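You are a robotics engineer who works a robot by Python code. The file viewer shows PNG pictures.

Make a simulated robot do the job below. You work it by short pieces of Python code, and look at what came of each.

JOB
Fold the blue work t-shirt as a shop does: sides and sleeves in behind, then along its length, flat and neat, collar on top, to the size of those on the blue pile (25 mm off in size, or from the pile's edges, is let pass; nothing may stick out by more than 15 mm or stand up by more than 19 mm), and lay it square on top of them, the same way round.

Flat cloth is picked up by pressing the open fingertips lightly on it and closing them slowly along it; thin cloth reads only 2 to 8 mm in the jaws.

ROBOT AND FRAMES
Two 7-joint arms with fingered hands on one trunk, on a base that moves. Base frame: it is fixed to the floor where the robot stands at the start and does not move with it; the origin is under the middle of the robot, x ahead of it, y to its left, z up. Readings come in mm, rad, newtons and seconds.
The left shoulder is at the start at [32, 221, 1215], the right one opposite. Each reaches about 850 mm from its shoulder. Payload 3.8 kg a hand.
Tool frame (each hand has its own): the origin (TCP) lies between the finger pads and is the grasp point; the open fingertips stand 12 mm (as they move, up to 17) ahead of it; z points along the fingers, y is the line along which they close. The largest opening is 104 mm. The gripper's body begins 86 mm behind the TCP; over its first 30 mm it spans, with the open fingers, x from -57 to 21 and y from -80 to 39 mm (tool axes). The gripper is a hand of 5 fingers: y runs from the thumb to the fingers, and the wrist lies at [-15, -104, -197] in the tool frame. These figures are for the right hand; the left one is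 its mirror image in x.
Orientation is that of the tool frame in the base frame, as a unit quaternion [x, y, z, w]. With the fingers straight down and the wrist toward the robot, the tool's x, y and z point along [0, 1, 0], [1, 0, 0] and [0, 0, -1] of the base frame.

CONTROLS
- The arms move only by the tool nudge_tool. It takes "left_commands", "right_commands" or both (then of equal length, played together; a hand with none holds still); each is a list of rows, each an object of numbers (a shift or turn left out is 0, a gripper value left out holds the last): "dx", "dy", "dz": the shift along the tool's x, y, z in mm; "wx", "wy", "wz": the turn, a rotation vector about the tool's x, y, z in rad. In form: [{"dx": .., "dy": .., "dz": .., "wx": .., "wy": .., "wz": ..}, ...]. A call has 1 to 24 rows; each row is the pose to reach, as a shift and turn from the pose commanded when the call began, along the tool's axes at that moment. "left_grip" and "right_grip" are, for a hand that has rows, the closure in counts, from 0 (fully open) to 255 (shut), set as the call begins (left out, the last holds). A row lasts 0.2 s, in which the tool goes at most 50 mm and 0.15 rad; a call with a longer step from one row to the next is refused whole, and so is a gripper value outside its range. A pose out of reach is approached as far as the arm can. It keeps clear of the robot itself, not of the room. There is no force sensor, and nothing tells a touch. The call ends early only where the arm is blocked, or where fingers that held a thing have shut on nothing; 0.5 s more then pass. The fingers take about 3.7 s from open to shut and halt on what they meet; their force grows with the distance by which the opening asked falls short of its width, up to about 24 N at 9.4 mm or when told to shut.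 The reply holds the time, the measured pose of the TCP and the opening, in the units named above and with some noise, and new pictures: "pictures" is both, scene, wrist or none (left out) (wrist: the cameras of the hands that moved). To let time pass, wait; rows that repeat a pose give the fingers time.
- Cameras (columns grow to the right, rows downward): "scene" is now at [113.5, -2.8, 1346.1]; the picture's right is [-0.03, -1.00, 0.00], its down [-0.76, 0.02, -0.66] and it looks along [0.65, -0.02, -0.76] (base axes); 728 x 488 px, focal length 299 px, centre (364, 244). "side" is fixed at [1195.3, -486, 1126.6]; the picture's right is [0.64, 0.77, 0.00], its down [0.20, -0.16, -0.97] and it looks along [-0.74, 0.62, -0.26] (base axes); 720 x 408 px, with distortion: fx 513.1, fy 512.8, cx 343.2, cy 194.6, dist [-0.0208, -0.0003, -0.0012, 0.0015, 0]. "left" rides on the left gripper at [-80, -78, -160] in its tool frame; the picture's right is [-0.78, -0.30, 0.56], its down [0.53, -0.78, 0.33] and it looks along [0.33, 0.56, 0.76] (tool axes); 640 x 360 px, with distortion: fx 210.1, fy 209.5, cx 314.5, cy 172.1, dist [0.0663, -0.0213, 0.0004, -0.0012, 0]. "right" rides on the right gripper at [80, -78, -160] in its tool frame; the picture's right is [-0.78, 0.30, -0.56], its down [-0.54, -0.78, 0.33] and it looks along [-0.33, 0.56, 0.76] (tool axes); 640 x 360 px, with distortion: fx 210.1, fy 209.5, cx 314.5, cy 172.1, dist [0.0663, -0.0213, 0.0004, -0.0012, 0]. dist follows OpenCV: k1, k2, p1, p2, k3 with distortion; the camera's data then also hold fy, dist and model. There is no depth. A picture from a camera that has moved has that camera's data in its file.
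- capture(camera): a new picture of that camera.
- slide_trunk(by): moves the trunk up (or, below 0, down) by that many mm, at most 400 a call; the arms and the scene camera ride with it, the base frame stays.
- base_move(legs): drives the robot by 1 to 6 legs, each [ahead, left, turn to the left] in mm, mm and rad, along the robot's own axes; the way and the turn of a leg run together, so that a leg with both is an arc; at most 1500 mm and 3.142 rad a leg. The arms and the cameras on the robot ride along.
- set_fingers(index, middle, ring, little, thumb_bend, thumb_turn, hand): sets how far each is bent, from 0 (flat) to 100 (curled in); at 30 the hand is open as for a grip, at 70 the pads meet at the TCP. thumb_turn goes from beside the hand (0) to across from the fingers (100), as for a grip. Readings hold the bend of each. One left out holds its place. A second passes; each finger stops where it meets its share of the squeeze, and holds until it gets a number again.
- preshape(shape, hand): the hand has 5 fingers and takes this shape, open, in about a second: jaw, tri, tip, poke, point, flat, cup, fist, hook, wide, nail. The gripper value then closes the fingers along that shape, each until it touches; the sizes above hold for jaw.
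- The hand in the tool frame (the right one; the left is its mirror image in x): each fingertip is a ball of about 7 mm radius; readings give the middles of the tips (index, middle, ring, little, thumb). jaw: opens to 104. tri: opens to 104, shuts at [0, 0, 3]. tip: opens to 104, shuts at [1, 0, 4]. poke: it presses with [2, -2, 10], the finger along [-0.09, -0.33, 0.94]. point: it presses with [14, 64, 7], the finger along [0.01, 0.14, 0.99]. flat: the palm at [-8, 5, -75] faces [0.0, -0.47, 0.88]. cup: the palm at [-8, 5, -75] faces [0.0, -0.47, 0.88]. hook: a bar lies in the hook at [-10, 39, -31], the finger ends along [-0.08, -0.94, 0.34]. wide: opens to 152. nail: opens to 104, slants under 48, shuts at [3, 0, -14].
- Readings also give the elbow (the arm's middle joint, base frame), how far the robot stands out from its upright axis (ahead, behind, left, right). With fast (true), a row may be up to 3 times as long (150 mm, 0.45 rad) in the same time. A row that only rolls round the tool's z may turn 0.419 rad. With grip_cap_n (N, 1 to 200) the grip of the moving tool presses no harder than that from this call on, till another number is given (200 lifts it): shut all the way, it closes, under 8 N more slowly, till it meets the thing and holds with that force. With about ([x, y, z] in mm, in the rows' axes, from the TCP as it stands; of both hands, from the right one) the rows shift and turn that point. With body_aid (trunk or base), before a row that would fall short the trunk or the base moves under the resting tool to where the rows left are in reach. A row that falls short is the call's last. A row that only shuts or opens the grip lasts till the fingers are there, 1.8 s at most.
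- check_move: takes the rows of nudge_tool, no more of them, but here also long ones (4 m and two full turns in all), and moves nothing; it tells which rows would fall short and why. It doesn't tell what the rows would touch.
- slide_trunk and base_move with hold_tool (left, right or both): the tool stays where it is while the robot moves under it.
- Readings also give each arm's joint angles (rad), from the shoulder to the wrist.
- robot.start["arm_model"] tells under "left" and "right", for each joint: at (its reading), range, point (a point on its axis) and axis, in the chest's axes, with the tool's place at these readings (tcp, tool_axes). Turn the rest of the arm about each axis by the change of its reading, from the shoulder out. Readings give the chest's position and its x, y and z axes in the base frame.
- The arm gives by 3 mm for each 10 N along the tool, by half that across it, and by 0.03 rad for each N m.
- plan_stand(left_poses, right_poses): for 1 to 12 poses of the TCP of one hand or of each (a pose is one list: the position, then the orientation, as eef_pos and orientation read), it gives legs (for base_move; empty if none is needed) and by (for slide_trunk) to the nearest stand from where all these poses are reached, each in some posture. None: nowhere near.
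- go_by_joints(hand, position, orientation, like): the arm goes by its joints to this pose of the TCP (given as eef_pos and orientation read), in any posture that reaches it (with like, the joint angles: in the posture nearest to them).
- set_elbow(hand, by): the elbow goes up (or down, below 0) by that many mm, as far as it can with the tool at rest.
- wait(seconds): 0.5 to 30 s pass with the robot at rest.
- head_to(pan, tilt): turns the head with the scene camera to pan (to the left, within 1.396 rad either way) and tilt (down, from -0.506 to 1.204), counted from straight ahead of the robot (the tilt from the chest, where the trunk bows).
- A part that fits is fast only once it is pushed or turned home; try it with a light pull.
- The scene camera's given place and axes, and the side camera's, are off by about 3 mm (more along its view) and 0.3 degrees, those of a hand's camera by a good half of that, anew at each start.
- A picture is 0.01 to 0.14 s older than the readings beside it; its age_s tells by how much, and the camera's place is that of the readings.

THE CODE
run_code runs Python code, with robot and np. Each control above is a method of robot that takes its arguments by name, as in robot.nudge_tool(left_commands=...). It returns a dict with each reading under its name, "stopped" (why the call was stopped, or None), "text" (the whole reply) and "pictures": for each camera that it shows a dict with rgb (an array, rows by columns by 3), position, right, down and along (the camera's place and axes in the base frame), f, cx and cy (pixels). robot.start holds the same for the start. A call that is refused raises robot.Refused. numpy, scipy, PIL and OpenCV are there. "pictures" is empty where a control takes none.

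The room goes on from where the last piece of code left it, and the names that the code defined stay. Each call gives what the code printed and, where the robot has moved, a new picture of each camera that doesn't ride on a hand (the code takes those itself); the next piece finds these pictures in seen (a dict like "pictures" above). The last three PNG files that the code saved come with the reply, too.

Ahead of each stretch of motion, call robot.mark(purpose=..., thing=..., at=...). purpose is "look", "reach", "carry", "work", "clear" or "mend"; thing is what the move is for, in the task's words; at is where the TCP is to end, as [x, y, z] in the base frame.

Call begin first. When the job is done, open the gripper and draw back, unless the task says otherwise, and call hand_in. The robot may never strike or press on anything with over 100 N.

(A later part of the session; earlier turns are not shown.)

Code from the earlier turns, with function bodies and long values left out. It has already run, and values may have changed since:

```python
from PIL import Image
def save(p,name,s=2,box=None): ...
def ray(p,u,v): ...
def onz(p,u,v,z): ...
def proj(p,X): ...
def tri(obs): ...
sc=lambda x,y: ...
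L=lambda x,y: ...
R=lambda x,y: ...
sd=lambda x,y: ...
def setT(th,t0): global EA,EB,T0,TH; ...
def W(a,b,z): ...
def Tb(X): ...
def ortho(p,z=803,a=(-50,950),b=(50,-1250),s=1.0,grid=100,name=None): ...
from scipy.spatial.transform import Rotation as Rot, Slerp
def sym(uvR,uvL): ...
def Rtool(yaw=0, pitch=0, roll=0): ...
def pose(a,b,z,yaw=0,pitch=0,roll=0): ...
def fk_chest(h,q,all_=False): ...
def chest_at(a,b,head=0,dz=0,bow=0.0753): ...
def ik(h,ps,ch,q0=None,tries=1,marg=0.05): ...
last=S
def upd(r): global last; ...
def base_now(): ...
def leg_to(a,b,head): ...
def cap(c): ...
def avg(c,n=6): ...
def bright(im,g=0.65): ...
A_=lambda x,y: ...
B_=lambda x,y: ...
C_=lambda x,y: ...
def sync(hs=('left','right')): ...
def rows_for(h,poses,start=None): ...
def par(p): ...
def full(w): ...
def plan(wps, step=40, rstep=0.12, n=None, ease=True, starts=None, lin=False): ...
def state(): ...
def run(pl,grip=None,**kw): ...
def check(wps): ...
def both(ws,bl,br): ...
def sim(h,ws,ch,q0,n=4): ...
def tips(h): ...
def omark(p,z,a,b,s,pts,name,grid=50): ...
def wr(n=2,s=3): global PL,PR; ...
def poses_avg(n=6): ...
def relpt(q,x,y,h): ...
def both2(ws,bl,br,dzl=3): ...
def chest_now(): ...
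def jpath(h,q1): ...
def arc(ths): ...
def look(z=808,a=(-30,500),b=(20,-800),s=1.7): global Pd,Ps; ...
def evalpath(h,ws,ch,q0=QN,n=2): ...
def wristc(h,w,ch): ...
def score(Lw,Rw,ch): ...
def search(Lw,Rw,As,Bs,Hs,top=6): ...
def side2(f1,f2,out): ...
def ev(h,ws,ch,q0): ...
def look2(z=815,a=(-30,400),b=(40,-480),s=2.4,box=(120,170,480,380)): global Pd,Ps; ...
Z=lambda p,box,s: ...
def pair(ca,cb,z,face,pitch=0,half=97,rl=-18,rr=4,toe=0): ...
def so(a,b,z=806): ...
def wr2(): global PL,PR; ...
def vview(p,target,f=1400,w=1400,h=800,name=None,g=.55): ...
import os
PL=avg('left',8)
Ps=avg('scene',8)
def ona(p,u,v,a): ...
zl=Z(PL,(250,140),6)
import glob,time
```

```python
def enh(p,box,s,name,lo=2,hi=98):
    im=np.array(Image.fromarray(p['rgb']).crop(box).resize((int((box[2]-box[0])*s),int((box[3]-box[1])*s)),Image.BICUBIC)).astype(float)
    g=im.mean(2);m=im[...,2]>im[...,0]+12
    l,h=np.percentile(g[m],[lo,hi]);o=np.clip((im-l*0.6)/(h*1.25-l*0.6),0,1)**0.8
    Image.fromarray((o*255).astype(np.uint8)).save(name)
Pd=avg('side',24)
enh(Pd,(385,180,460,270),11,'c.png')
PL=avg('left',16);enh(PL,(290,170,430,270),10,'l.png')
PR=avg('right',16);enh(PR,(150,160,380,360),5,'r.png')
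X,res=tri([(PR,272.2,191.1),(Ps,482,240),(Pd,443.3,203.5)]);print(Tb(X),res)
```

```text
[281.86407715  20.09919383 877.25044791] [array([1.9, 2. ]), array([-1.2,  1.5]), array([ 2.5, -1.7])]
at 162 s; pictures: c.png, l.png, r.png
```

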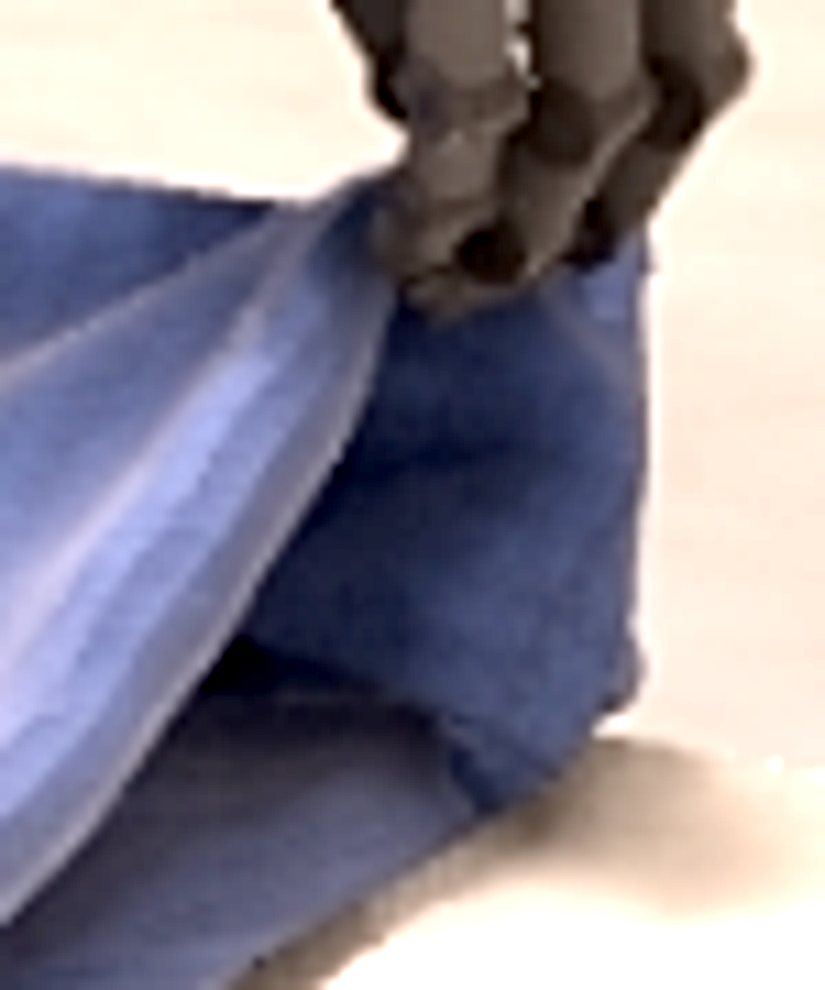

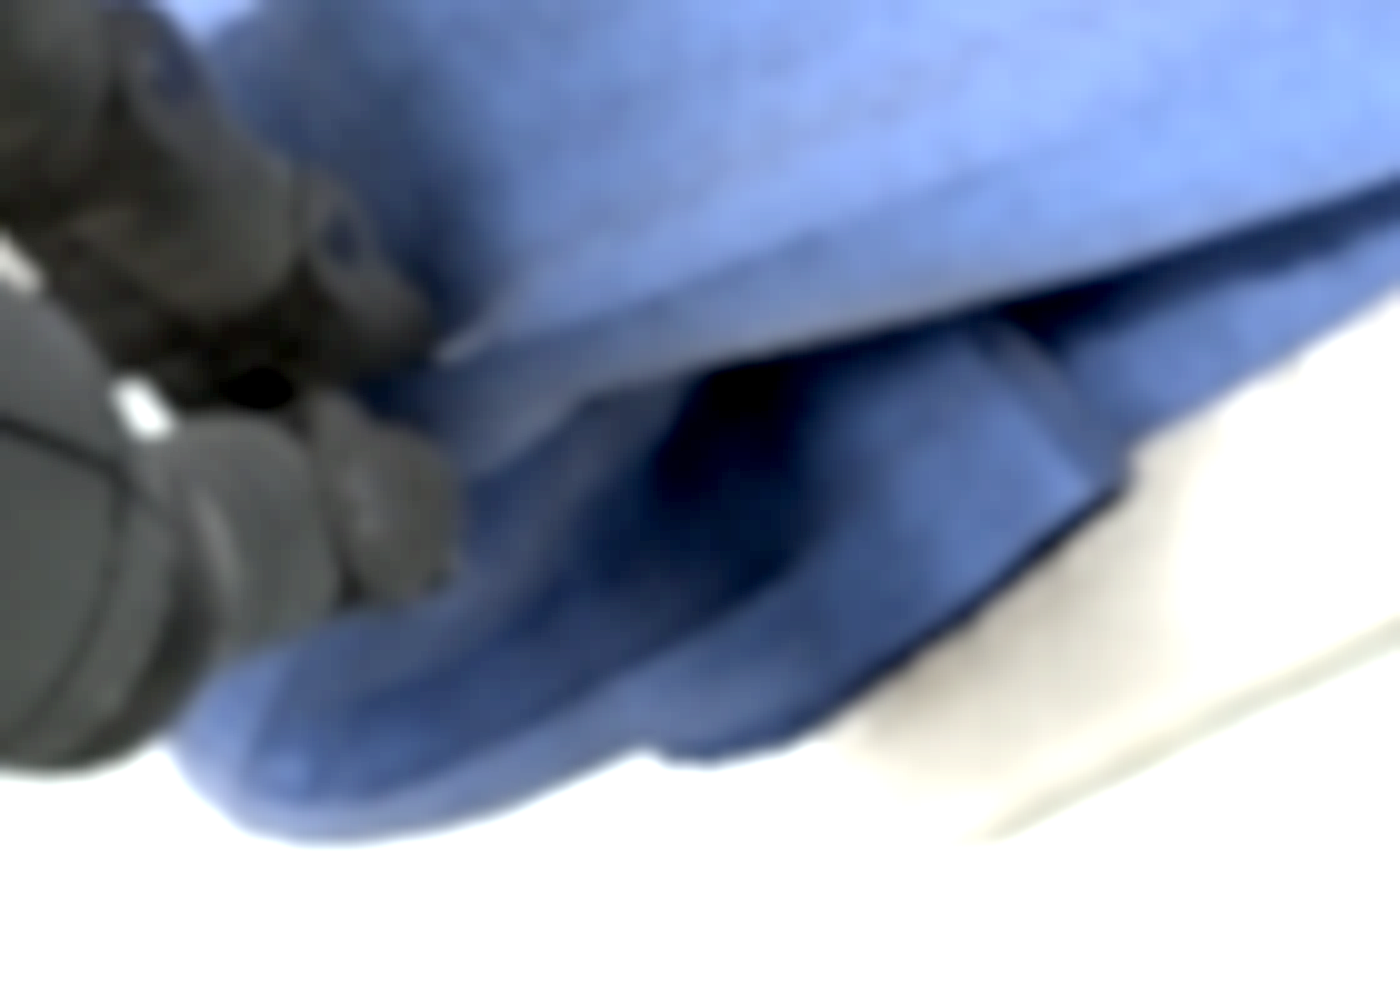

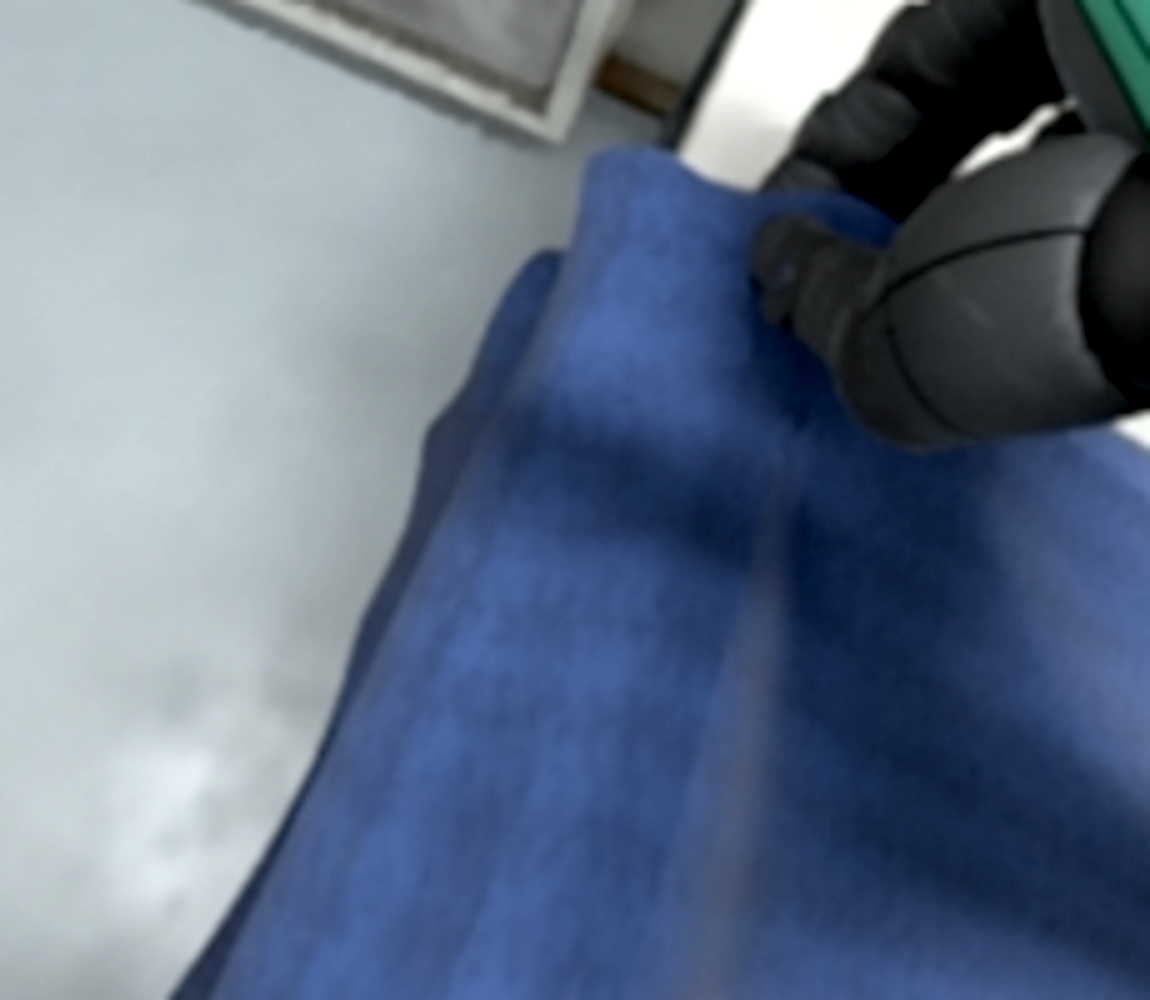

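```python
QN=np.array([0.9,0.9,-0.8,1.7,0.7,-1.1,0.6])
def P2(ca,cb,z,face,pitch=0,half=95,r=9): return pair(ca,cb,z,face,pitch,half,-r,r)
for base in [(-265,-430,46),(-265,-500,46),(-265,-560,46),(-265,-520,60),(-265,-600,55)]:
    ch=chest_at(*base)
    f=np.radians(base[2]);cc=(base[0]+470*np.cos(f),base[1]+470*np.sin(f))
    seq=[P2(155,-255,890,90),P2(155,-255,830,90),P2(155,-245,950,90),P2(150,-230,1100,80),P2(cc[0],cc[1],1220,base[2])]
    print(base,np.round(cc),'L',ev('left',[s[0] for s in seq],ch,QN),'R',ev('right',[s[1] for s in seq],ch,QN))
for base,dz in [((-200,-920,0),0),((-215,-920,0),0),((-230,-920,0),0),((-200,-870,0),0),((-215,-870,-8),0),((-215,-920,0),-60),((-215,-920,0),60)]:
    ch=chest_at(*base,dz)
    for p0,p1 in[(-20,0),(-35,0),(-35,-15)]:
        seq=[P2(110,-920,1230,0,p0),P2(110,-920,1180,0,p0),P2(280,-920,1020,0,(p0+p1)/2),P2(445,-920,858,0,p1)]
        print(base,dz,p0,p1,'L',ev('left',[s[0] for s in seq],ch,QN),'R',ev('right',[s[1] for s in seq],ch,QN))
```

```text
(-265, -430, 46) [ 61. -92.] L e0 m0.05 j6@0 R e0 m0.13 j6@4
(-265, -500, 46) [  61. -162.] L e0 m0.05 j6@0 R e0 m0.09 j6@4
(-265, -560, 46) [  61. -222.] L e0 m0.05 j6@0 R e0 m0.10 j6@4
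(-265, -520, 60) [ -30. -113.] L e0 m0.05 j6@2 R e0 m0.16 j6@4
(-265, -600, 55) [   5. -215.] L e0 m0.05 j6@3 R e0 m0.10 j6@4
(-200, -920, 0) 0 -20 0 L e0 m0.05 j6@0 R e0 m0.05 j6@0
(-200, -920, 0) 0 -35 0 L e0 m0.05 j6@0 R e0 m0.05 j6@0
(-200, -920, 0) 0 -35 -15 L e0 m0.05 j6@0 R e0 m0.05 j6@0
(-215, -920, 0) 0 -20 0 L e0 m0.05 j6@0 R e0 m0.05 j6@0
(-215, -920, 0) 0 -35 0 L e0 m0.05 j6@0 R e0 m0.05 j6@0
(-215, -920, 0) 0 -35 -15 L e0 m0.05 j6@0 R e0 m0.05 j6@0
(-230, -920, 0) 0 -20 0 L e0 m0.05 j6@0 R e0 m0.05 j6@0
(-230, -920, 0) 0 -35 0 L e0 m0.05 j6@0 R e0 m0.05 j6@0
(-230, -920, 0) 0 -35 -15 L e0 m0.05 j6@0 R e0 m0.05 j6@0
(-200, -870, 0) 0 -20 0 L e0 m0.05 j6@0 R e0 m0.05 j6@0
(-200, -870, 0) 0 -35 0 L e0 m0.05 j6@0 R e0 m0.05 j6@0
(-200, -870, 0) 0 -35 -15 L e0 m0.05 j6@0 R e0 m0.05 j6@0
(-215, -870, -8) 0 -20 0 L e0 m0.05 j6@0 R e0 m0.05 j6@0
(-215, -870, -8) 0 -35 0 L e0 m0.05 j6@0 R e0 m0.05 j6@0
(-215, -870, -8) 0 -35 -15 L e0 m0.05 j6@0 R e1 m0.05 j6@0
(-215, -920, 0) -60 -20 0 L e0 m0.05 j6@0 R e0 m0.05 j6@0
(-215, -920, 0) -60 -35 0 L e0 m0.05 j6@0 R e0 m0.05 j6@0
(-215, -920, 0) -60 -35 -15 L e0 m0.05 j6@0 R e0 m0.05 j6@0
(-215, -920, 0) 60 -20 0 L e0 m0.05 j6@0 R e0 m0.05 j6@0
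(-215, -920, 0) 60 -35 0 L e0 m0.05 j6@0 R e0 m0.05 j6@0
(-215, -920, 0) 60 -35 -15 L e0 m0.05 j6@0 R e0 m0.05 j6@0
at 162 s; pictures: none, as the robot has not moved
```

```python
print([k for k in robot.start.keys()])
print({k:v for k,v in last.items() if 'trunk' in k or 'stand' in k or 'head' in k})
ch=chest_at(-215,-920,0)
for p0 in (-20,0,20):
    print('pitch',p0)
    sim('right',[P2(110,-920,1230,0,p0)[1],P2(110,-920,1180,0,p0)[1],P2(280,-920,1020,0,p0/2)[1],P2(445,-920,858,0,0)[1]],ch,QN*1)
ch=chest_at(-265,-500,46)
seq=[P2(155,-255,890,90),P2(155,-255,830,90),P2(155,-245,950,90),P2(150,-230,1100,80),P2(61,-162,1220,46)]
sim('left',[s[0] for s in seq],ch,QN);sim('right',[s[1] for s in seq],ch,QN)
```

```text
['stopped', 'text', 'clock', 'left_eef_pos', 'left_orientation', 'left_finger_gap', 'left_shape', 'left_bend', 'left_fingertips', 'left_joint angles', 'left_elbow', 'right_eef_pos', 'right_orientation', 'right_finger_gap', 'right_shape', 'right_bend', 'right_fingertips', 'right_joint angles', 'right_elbow', 'trunk travel left (down, up)', 'robot x, y, heading', 'stands out', 'chest position', 'chest axes', 'head pan, tilt', 'pictures', 'arm_model']
{'trunk travel left (down, up)': [-291.0, 166.0], 'robot x, y, heading': [163.0, -122.3, 1.118], 'stands out': [520.0, 340.0, 340.0, 510.0], 'head pan, tilt': [-0.033, 0.78]}
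pitch -20
   [  110. -1015.  1230.     0.   -20.     9.] 0.0 [ 1.78  0.78 -0.93  2.11  1.78 -1.96  1.45]
   [  110. -1015.  1180.     0.   -20.     9.] 0.0 [ 1.67  0.85 -0.97  2.23  1.7  -1.87  1.45]
   [  280. -1015.  1020.     0.   -10.     9.] 0.0 [ 1.4   0.81 -1.25  1.94  1.1  -1.42  1.15]
   [  445. -1015.   858.     0.     0.     9.] 0.0 [ 1.24  0.45 -1.39  1.14  0.85 -0.85  0.91]
pitch 0
   [  110. -1015.  1230.     0.     0.     9.] 0.0 [ 1.69  0.8  -0.78  2.37  1.52 -1.96  1.48]
   [  110. -1015.  1180.     0.     0.     9.] 4.1 [ 1.6   0.88 -0.85  2.46  1.44 -1.87  1.5 ]
   [  280. -1015.  1020.     0.     0.     9.] 0.0 [ 1.28  0.86 -1.19  2.08  0.88 -1.38  1.21]
   [  445. -1015.   858.     0.     0.     9.] 0.0 [ 1.19  0.44 -1.3   1.14  0.81 -0.88  0.87]
pitch 20
   [  110. -1015.  1230.     0.    20.     9.] 29.2 [ 1.8   0.81 -0.87  2.46  1.34 -1.92  1.5 ]
   [  110. -1015.  1180.     0.    20.     9.] 51.5 [ 1.69  0.76 -0.94  2.46  1.24 -1.95  1.51]
   [  280. -1015.  1020.     0.    10.     9.] 37.7 [ 1.08  0.87 -1.05  2.2   0.61 -1.37  1.22]
   [  445. -1015.   858.     0.     0.     9.] 0.0 [ 1.11  0.42 -1.15  1.14  0.73 -0.93  0.81]
   [  60. -255.  890.   90.    0.   -9.] 0.0 [ 1.23  0.12 -1.61  1.78  0.6  -1.96  2.38]
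   [  60. -255.  830.   90.    0.   -9.] 0.0 [ 1.16  0.1  -1.7   1.68  0.52 -1.84  2.41]
   [  60. -245.  950.   90.    0.   -9.] 0.0 [ 1.46  0.14 -1.63  1.84  0.84 -1.96  2.44]
   [  56.44326346 -213.50342312 1100.           80.            0.           -9.        ] 0.0 [ 1.75  0.28 -1.44  1.93  1.1  -1.96  2.15]
   [  -7.33728103  -96.00745481 1220.           46.            0.           -9.        ] 0.0 [ 1.81  0.8  -1.15  1.96  1.34 -1.64  1.17]
   [ 250. -255.  890.   90.    0.    9.] 0.0 [ 0.76  0.83 -0.7   1.55  1.37 -1.11 -0.34]
   [ 250. -255.  830.   90.    0.    9.] 0.0 [ 0.69  0.78 -0.73  1.45  1.35 -1.01 -0.44]
   [ 250. -245.  950.   90.    0.    9.] 0.0 [ 0.86  0.83 -0.69  1.59  1.38 -1.22 -0.26]
   [ 243.55673654 -246.49657688 1100.           80.            0.            9.        ] 0.0 [ 1.12  0.84 -0.63  1.71  1.37 -1.46  0.1 ]
   [ 129.33728103 -227.99254519 1220.           46.            0.            9.        ] 0.0 [ 1.47  0.61 -0.74  1.96  1.09 -1.91  1.07]
at 162 s; pictures: none, as the robot has not moved
```

```python
qL=np.array(last['left_joint angles']);qR=np.array(last['right_joint angles'])
def refold(a,dz=0,yaw=0,pit=0):
    return [(a,-18,899+dz,0,0,15),(a,-150,992+dz,yaw/2,pit/2,15),(a,-290,1080+dz,yaw,pit,15),(a,-180,985+dz,yaw/2,pit/2,15),(a,-41,840+dz,0,0,8)]
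def wrel(h,w,base):
    p=pose(*full(w));wr=np.array(p[:3])+Rot.from_quat(p[3:]).apply([15 if h=='left' else -15,-104,-197]);t=Tb(wr);f=np.radians(base[2]);d=t[:2]-base[:2]
    return np.round([d@[np.cos(f),np.sin(f)],d@[-np.sin(f),np.cos(f)],t[2]])
for base in [(-265,-430,35),(-265,-500,46),(-330,-430,35),(-330,-500,46),(-330,-380,25),(-380,-420,30),(-300,-540,46)]:
    ch=chest_at(*base)
    seq=[pair(155,-275,880,90,20,95,-18,6),pair(155,-275,822,90,30,95,-18,6),pair(155,-265,950,85,10,95,-18,6)]
    print(base,'L',ev('left',refold(34),ch,qL),wrel('left',refold(34)[2],base),'R',ev('right',refold(270),ch,qR),'| grip L',ev('left',[s[0] for s in seq],ch,QN),'R',ev('right',[s[1] for s in seq],ch,QN))
```

```text
(-265, -430, 35) L e0 m0.05 j6@2 [ 219.  -27. 1274.] R e0 m0.06 j6@2 | grip L e0 m0.05 j6@0 R e0 m0.72 j4@2
(-265, -500, 46) L e0 m0.23 j6@2 [ 260.  -20. 1274.] R e3 m0.16 j4@4 | grip L e0 m0.05 j6@0 R e0 m0.69 j4@2
(-330, -430, 35) L e0 m0.16 j6@2 [ 272.  -64. 1274.] R e137 m0.05 j4@1 | grip L e0 m0.05 j6@0 R e0 m0.77 j5@1
(-330, -500, 46) L e0 m0.31 j6@2 [ 305.  -67. 1274.] R e137 m0.05 j4@1 | grip L e0 m0.05 j6@2 R e0 m0.73 j5@1
(-330, -380, 25) L e0 m0.05 j6@2 [ 258.  -61. 1274.] R e11 m0.05 j2@4 | grip L e2 m0.05 j2@0 R e0 m0.86 j6@2
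(-380, -420, 30) L e0 m0.19 j6@2 [ 315.  -74. 1274.] R e100 m0.05 j4@1 | grip L e3 m0.05 j2@1 R e0 m0.57 j4@1
(-300, -540, 46) L e0 m0.28 j6@2 [ 313.  -17. 1274.] R e132 m0.05 j4@1 | grip L e0 m0.12 j6@2 R e0 m0.92 j4@2
at 162 s; pictures: none, as the robot has not moved
```

```python
for base in [(-265,-470,46),(-265,-470,55),(-262,-480,50)]:
    ch=chest_at(*base)
    print(base,'L',ev('left',refold(34),ch,qL),wrel('left',refold(34)[2],base),'R',ev('right',refold(270),ch,qR))
base=(-265,-470,50)
for dz in (0,80):
  ch=chest_at(*base,dz)
  for yaw,pit,rol in [(90,0,-10),(90,20,-10),(90,20,-25),(75,20,-15),(90,-20,-15),(75,35,-15),(90,0,-22)]:
    e,q=ik('left',pose(62,-280,825,yaw,pit,rol),ch,q0=[1.0,0.3,-1.4,1.8,0.5,-1.5,2.0]);print(dz,yaw,pit,rol,round(e,1),q.round(2))
```

```text
(-265, -470, 46) L e0 m0.19 j6@2 [ 239.  -41. 1274.] R e0 m0.16 j6@2
(-265, -470, 55) L e0 m0.27 j6@2 [ 229.  -77. 1274.] R e0 m0.05 j6@2
(-262, -480, 50) L e0 m0.21 j6@2 [ 241.  -48. 1274.] R e0 m0.06 j6@2
0 90 0 -10 0.0 [ 0.94 -0.07 -1.61  1.59  0.28 -1.93  2.3 ]
0 90 20 -10 0.0 [ 0.45 -0.23 -1.38  1.41 -0.68 -1.96  1.87]
0 90 20 -25 0.0 [ 0.68 -0.07 -1.67  1.57 -0.42 -1.94  2.25]
0 75 20 -15 0.0 [ 0.86 -0.03 -1.77  1.66 -0.19 -1.89  2.14]
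0 90 -20 -15 0.0 [ 0.88  0.12 -1.44  1.73  0.45 -1.7   2.29]
0 75 35 -15 0.0 [ 0.71 -0.08 -1.8   1.52 -0.57 -1.93  2.04]
0 90 0 -22 0.0 [ 0.88  0.03 -1.64  1.72  0.1  -1.85  2.42]
80 90 0 -10 0.0 [ 0.83 -0.1  -1.68  1.38  0.18 -1.75  2.33]
80 90 20 -10 0.0 [ 0.72 -0.27 -1.78  1.14 -0.13 -1.89  2.31]
80 90 20 -25 0.0 [ 0.64 -0.11 -1.76  1.31 -0.4  -1.79  2.43]
80 75 20 -15 0.0 [ 0.65 -0.04 -1.73  1.42 -0.4  -1.69  2.15]
80 90 -20 -15 0.0 [ 0.8   0.1  -1.51  1.55  0.35 -1.51  2.29]
80 75 35 -15 0.0 [ 0.55 -0.12 -1.77  1.22 -0.7  -1.74  2.16]
80 90 0 -22 0.0 [ 0.79  0.01 -1.71  1.51  0.01 -1.66  2.48]
at 162 s; pictures: none, as the robot has not moved
```

```python
robot.mark(purpose='mend',thing='length fold of the blue t-shirt (set it to the pile length)',at=list(map(float,W(34,-41,840))))
r=upd(robot.base_move(legs=[leg_to(-265,-465,46)],hold_tool='both'))
print(r['text'][:300]);state()
check({'left':refold(34),'right':refold(270)})
```

```text
clock: 168.8
left_eef_pos: [407.5, 114.3, 898.4]
left_orientation: [0.582, 0.802, 0.076, -0.107]
left_finger_gap: 0.0
left_shape: jaw
left_bend: [68.0, 70.0, 72.0, 72.0, 70.0, 100.0]
left_fingertips: [[-7.4, 4.6, 4.9], [6.9, 3.1, 6.2], [26.7, 0.0, 0.9], [41.8, 0.9, -11.9], [-1.3, -9.3, 4.7]]
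left_jo
left meas [ 35.2 -19.5 898.4   0.1  -0.2  15.1] cmd [ 34. -20. 900.  -0.  -0.  15.] gap 0.0 q [ 1.11  0.78 -1.29  1.84  0.78 -0.99  0.24] elbow [-395.  -18. 1107.]
right meas [270.3 -14.3 897.5  -0.3   0.1  15.1] cmd [270. -16. 898.  -0.  -0.  15.] gap 1.2 q [ 1.06 -0.02 -0.73  0.85 -0.01 -1.32  1.48] elbow [  75. -397. 1073.]
base [-262.2 -464.2   45.7] chest z 1219.2 clock 168.8
every row is in reach
left fingertips at the last pose, as now bent (base frame): [[420.0, 90.0, 833.0], [414.0, 102.0, 834.0], [405.0, 119.0, 842.0], [402.0, 132.0, 857.0], [406.0, 90.0, 835.0]]
right fingertips at the last pose, as now bent (base frame): [[648.0, 174.0, 835.0], [646.0, 160.0, 834.0], [648.0, 142.0, 835.0], [654.0, 127.0, 845.0], [636.0, 169.0, 840.0]]
at 169 s; pictures: scene, side
```

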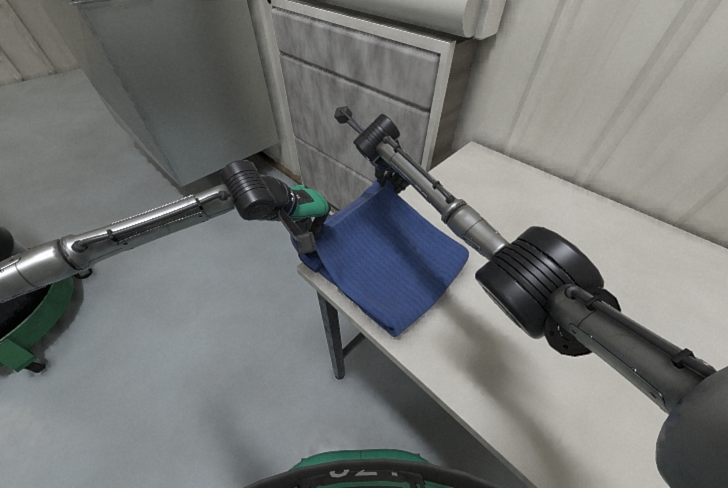

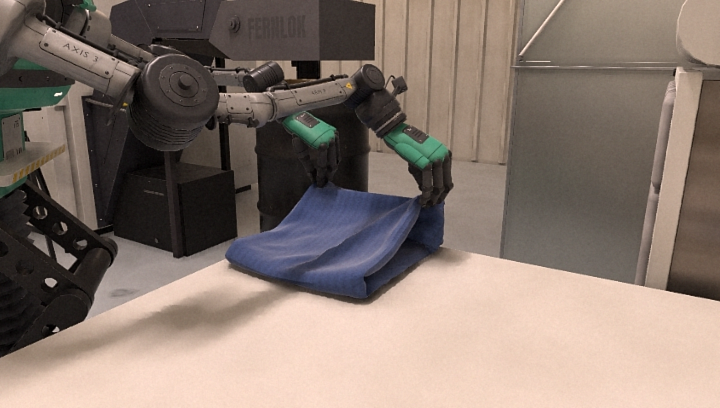

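```python
sync()
r=run(plan({'left':[(35,-140,990,0,0,15),(35,-280,1082,0,0,12)],'right':[(271,-137,989,0,0,15),(271,-278,1081,0,0,12)]},step=32))
state();Pd=avg('side',6);save(bright(Pd['rgb'],.55),'c.png',4,(170,70,500,320))
PR=avg('right',4);save(bright(PR['rgb'],.6),'r.png',2.2);PL=avg('left',4);save(bright(PL['rgb'],.6),'l.png',2.2)
```

```text
left meas [  35.6 -280.2 1081.7    0.    -0.2   12. ] cmd [  35. -280. 1082.    0.   -0.   12.] gap 0.0 q [ 1.38  0.25 -1.18  2.18  0.87 -1.76  0.8 ] elbow [-238.  -55. 1150.]
right meas [ 271.4 -278.2 1080.5    0.1   -0.1   12.3] cmd [ 271. -278. 1081.    0.   -0.   12.] gap 1.2 q [ 0.84  0.72 -0.44  2.08  0.47 -2.    1.35] elbow [ 170. -597. 1070.]
base [-262.2 -464.2   45.7] chest z 1218.8 clock 172.1
at 173 s; pictures: scene, side, c.png, r.png, l.png
```

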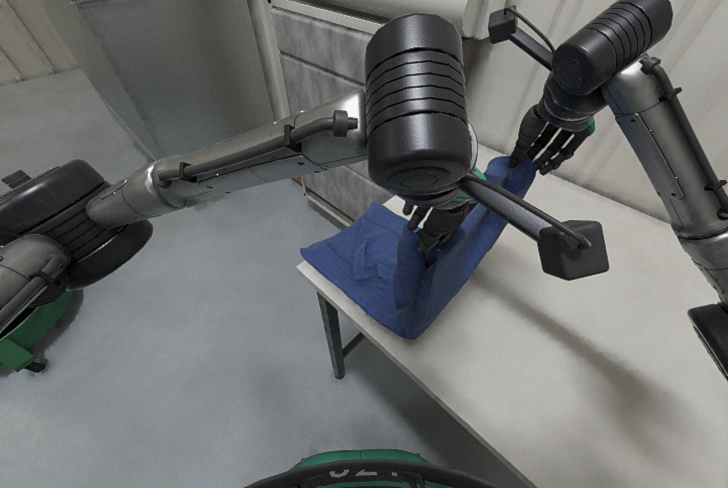

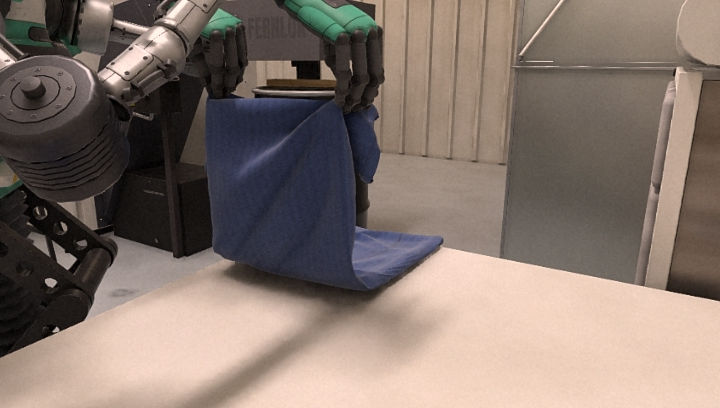

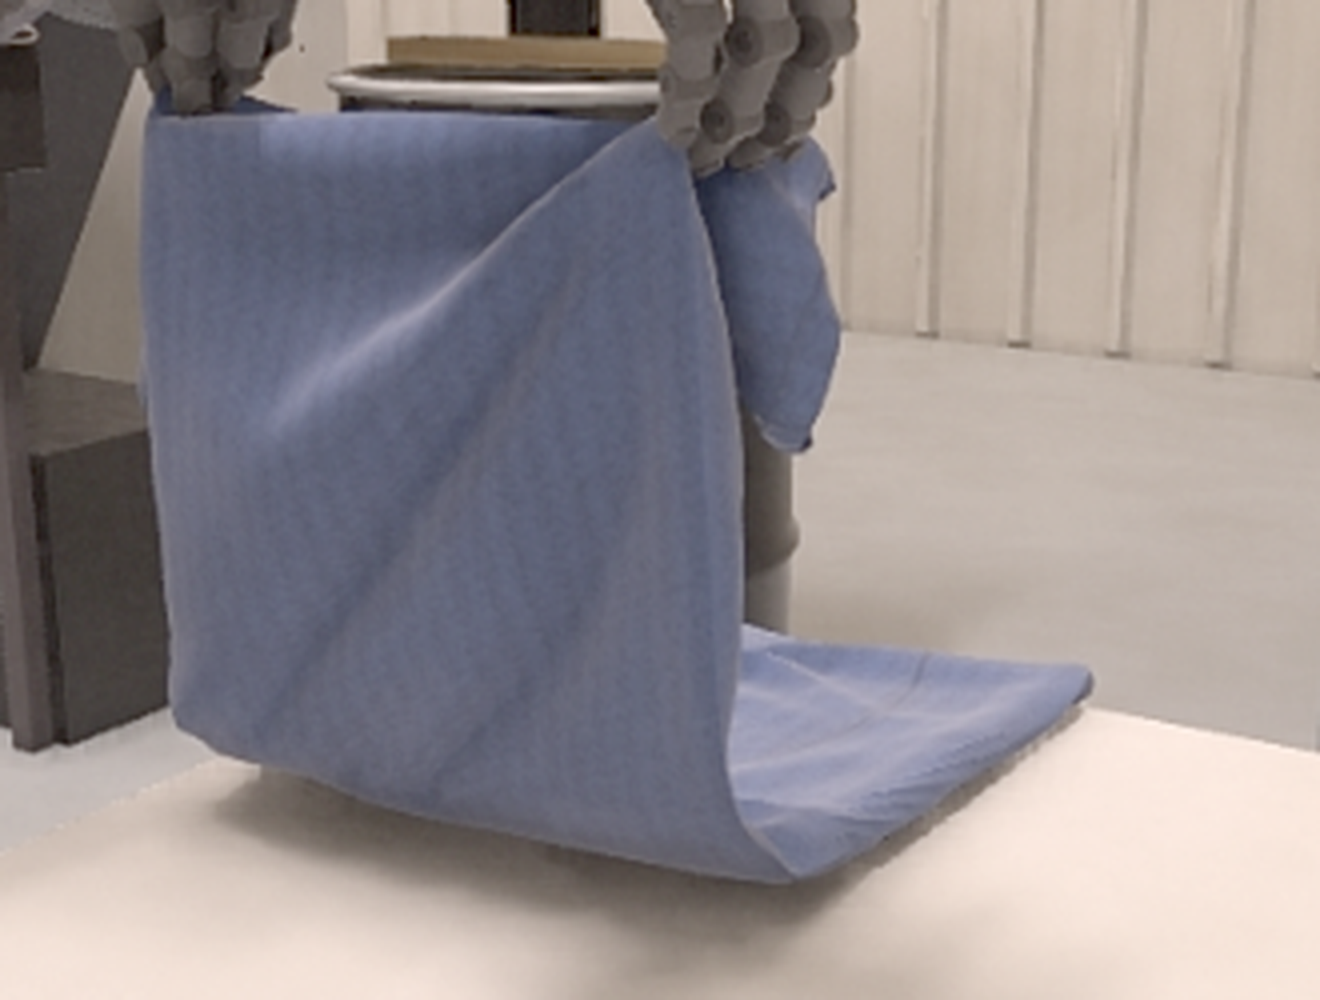

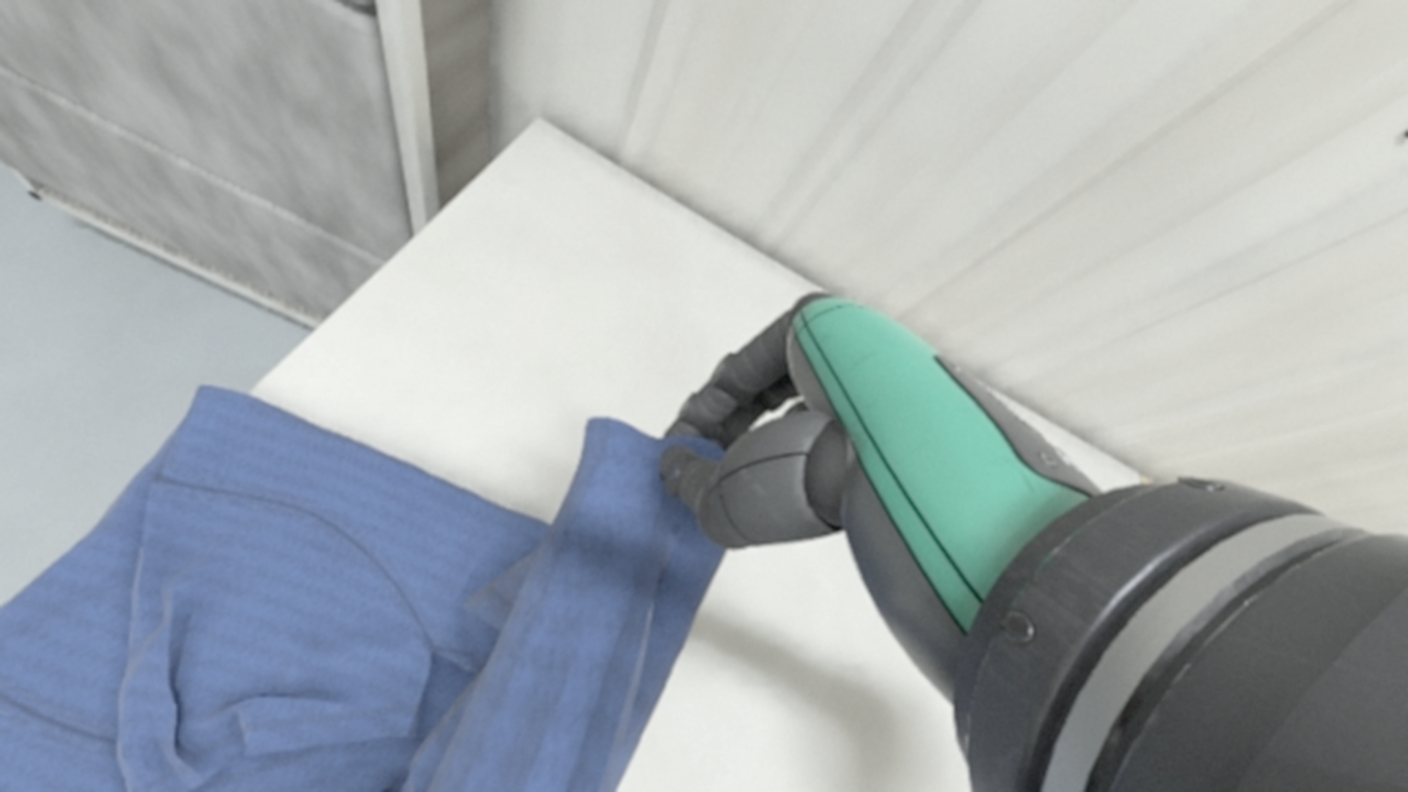

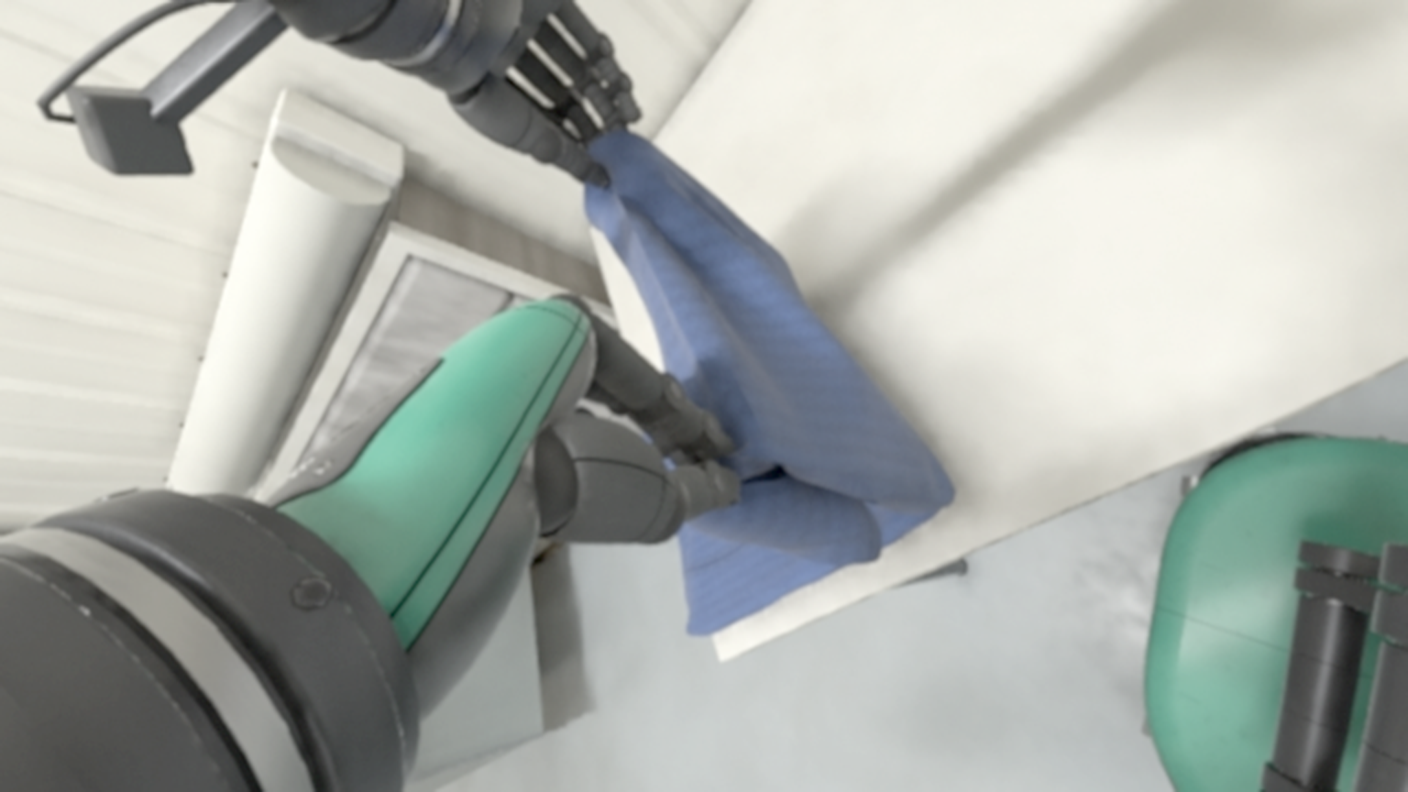

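```python
zz=Z(Pd,(170,70),4)
for nm,x,y in [('pinch',685,150),('e',715,270),('e',742,480),('e',738,700),('e',728,770),('e',745,830),('bend',795,882),('e',900,830),('sh',1090,690),('hemcorner',833,188),('flap',805,450)]:
    print(nm,[ona(*zz(x,y),a).round(0) for a in (270,280,290)])
for nm,x,y in [('n',150,120),('n',142,250),('n',160,500),('n',172,710),('n',215,748)]:
    print(nm,[ona(*zz(x,y),a).round(0) for a in (15,25,35)])
Ps=avg('scene',6);omark(Ps,808,(-30,400),(80,-380),2.4,[],'a.png')
omark(PR,810,(-30,400),(80,-380),2.4,[],'b.png')
omark(PL,810,(-30,400),(80,-380),2.4,[],'c.png')
```

```text
pinch [array([ 270., -315., 1071.]), array([ 280., -330., 1073.]), array([ 290., -346., 1075.])]
e [array([ 270., -297., 1034.]), array([ 280., -314., 1036.]), array([ 290., -330., 1039.])]
e [array([ 270., -280.,  963.]), array([ 280., -297.,  968.]), array([ 290., -314.,  973.])]
e [array([ 270., -282.,  888.]), array([ 280., -299.,  895.]), array([ 290., -316.,  902.])]
e [array([ 270., -288.,  865.]), array([ 280., -305.,  873.]), array([ 290., -322.,  881.])]
e [array([ 270., -277.,  839.]), array([ 280., -294.,  848.]), array([ 290., -311.,  857.])]
bend [array([ 270., -241.,  806.]), array([ 280., -259.,  815.]), array([ 290., -277.,  825.])]
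e [array([ 270., -157.,  794.]), array([ 280., -177.,  804.]), array([ 290., -198.,  814.])]
sh [array([270.,  44., 790.]), array([280.,  17., 800.]), array([290.,  -9., 811.])]
hemcorner [array([ 270., -222., 1052.]), array([ 280., -240., 1054.]), array([ 290., -259., 1056.])]
flap [array([ 270., -239.,  965.]), array([ 280., -257.,  970.]), array([ 290., -275.,  974.])]
n [array([  15., -285., 1068.]), array([  25., -295., 1069.]), array([  35., -304., 1070.])]
n [array([  15., -294., 1021.]), array([  25., -303., 1023.]), array([  35., -312., 1024.])]
n [array([  15., -293.,  923.]), array([  25., -302.,  927.]), array([  35., -312.,  930.])]
n [array([  15., -295.,  837.]), array([  25., -304.,  842.]), array([  35., -313.,  847.])]
n [array([  15., -273.,  814.]), array([  25., -282.,  819.]), array([  35., -292.,  824.])]
at 173 s; pictures: a.png, b.png, c.png
```

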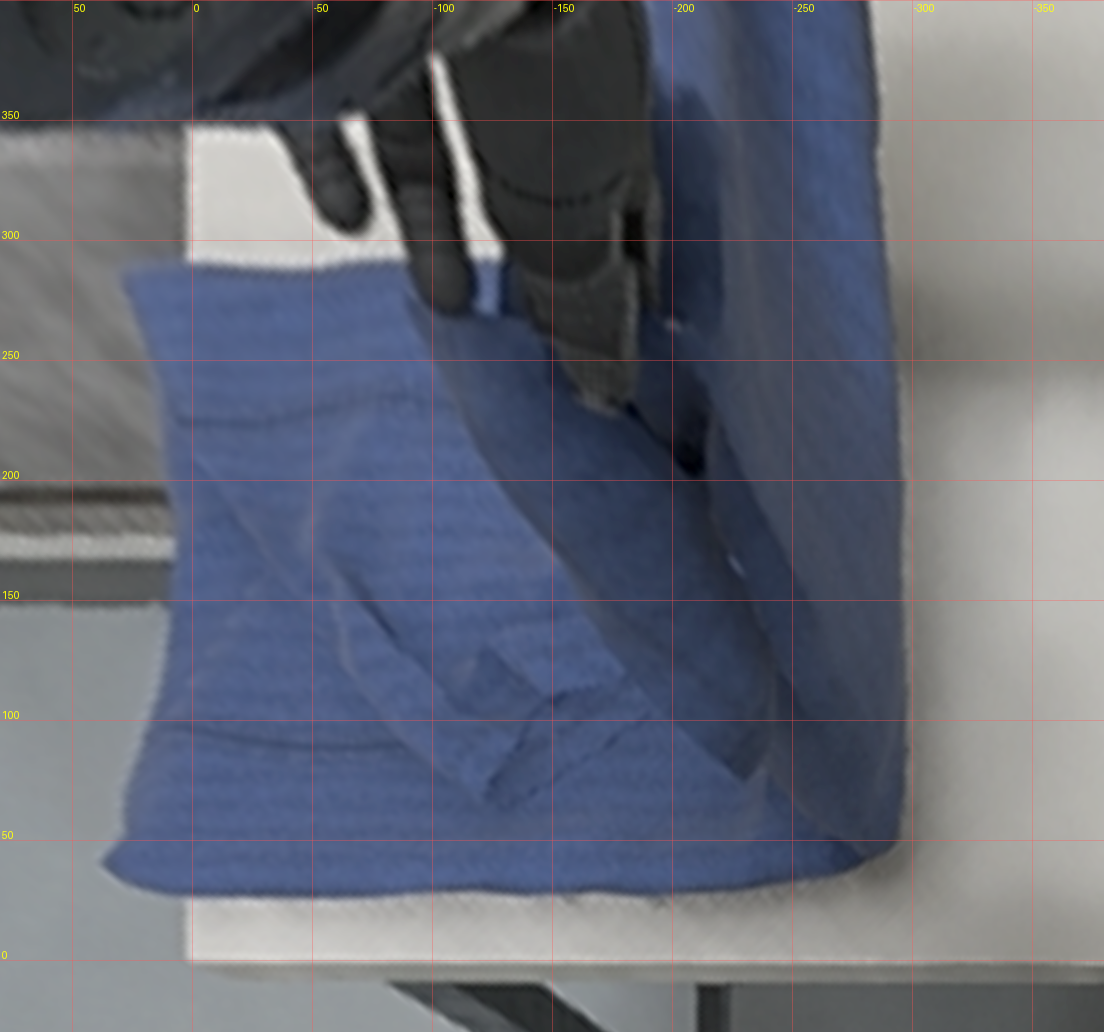

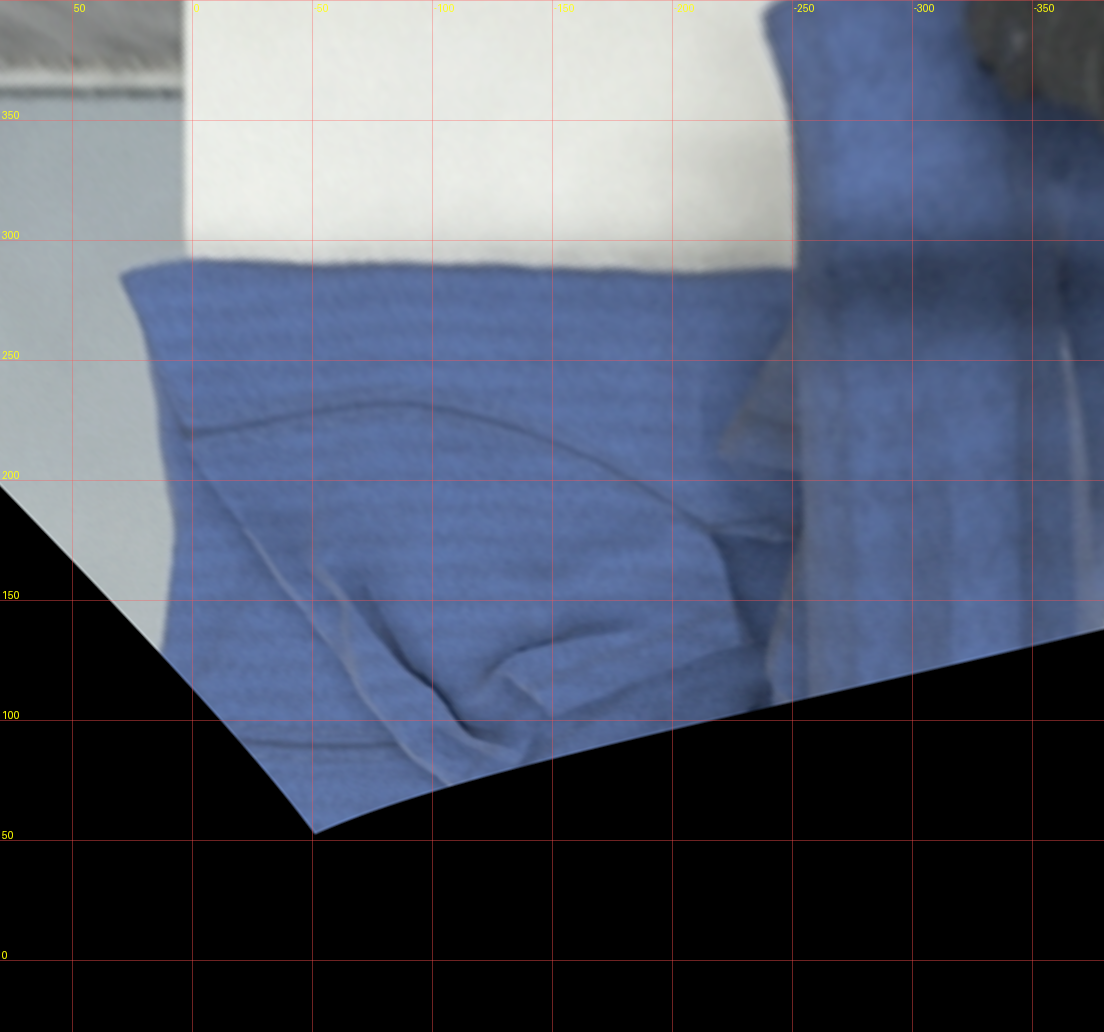

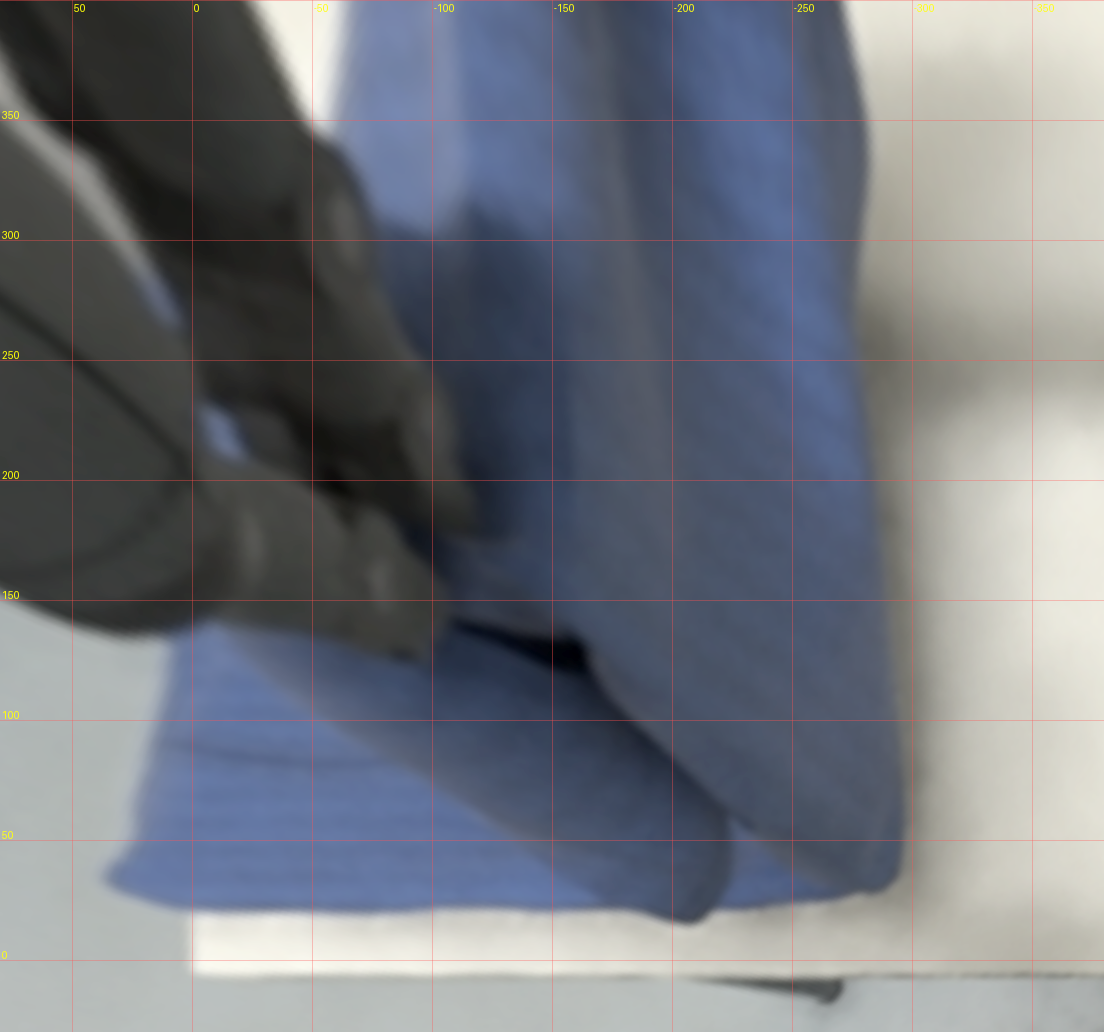

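```python
robot.mark(purpose='work',thing='length fold of the blue t-shirt',at=list(map(float,W(36,-40,848))))
r=run(plan({'left':[(36,-185,990,0,0,18),(37,-100,915,0,0,24),(38,-38,852,0,0,24)],'right':[(272,-185,989,0,0,18),(273,-102,914,0,0,24),(274,-40,850,0,0,24)]},step=26))
state();Pd=avg('side',6);save(bright(Pd['rgb'],.55),'c.png',5.5,(210,170,470,320))
Ps=avg('scene',6);omark(Ps,820,(-30,400),(80,-380),2.4,[],'a.png');wr2()
```

```text
left meas [ 37.4 -38.5 852.1  -0.1  -0.3  23.9] cmd [ 38. -38. 852.   0.  -0.  24.] gap 0.0 q [ 1.11  0.72 -1.47  1.85  0.46 -0.98  0.44] elbow [-381.  -23. 1096.]
right meas [273.8 -40.1 850.1   0.1  -0.1  23.9] cmd [274. -40. 850.   0.  -0.  24.] gap 1.2 q [ 0.88  0.16 -0.78  1.08  0.02 -1.17  1.62] elbow [  89. -454. 1028.]
base [-262.2 -464.2   45.7] chest z 1218.7 clock 176.1
at 187 s; pictures: scene, side, c.png, a.png, wr.png
```

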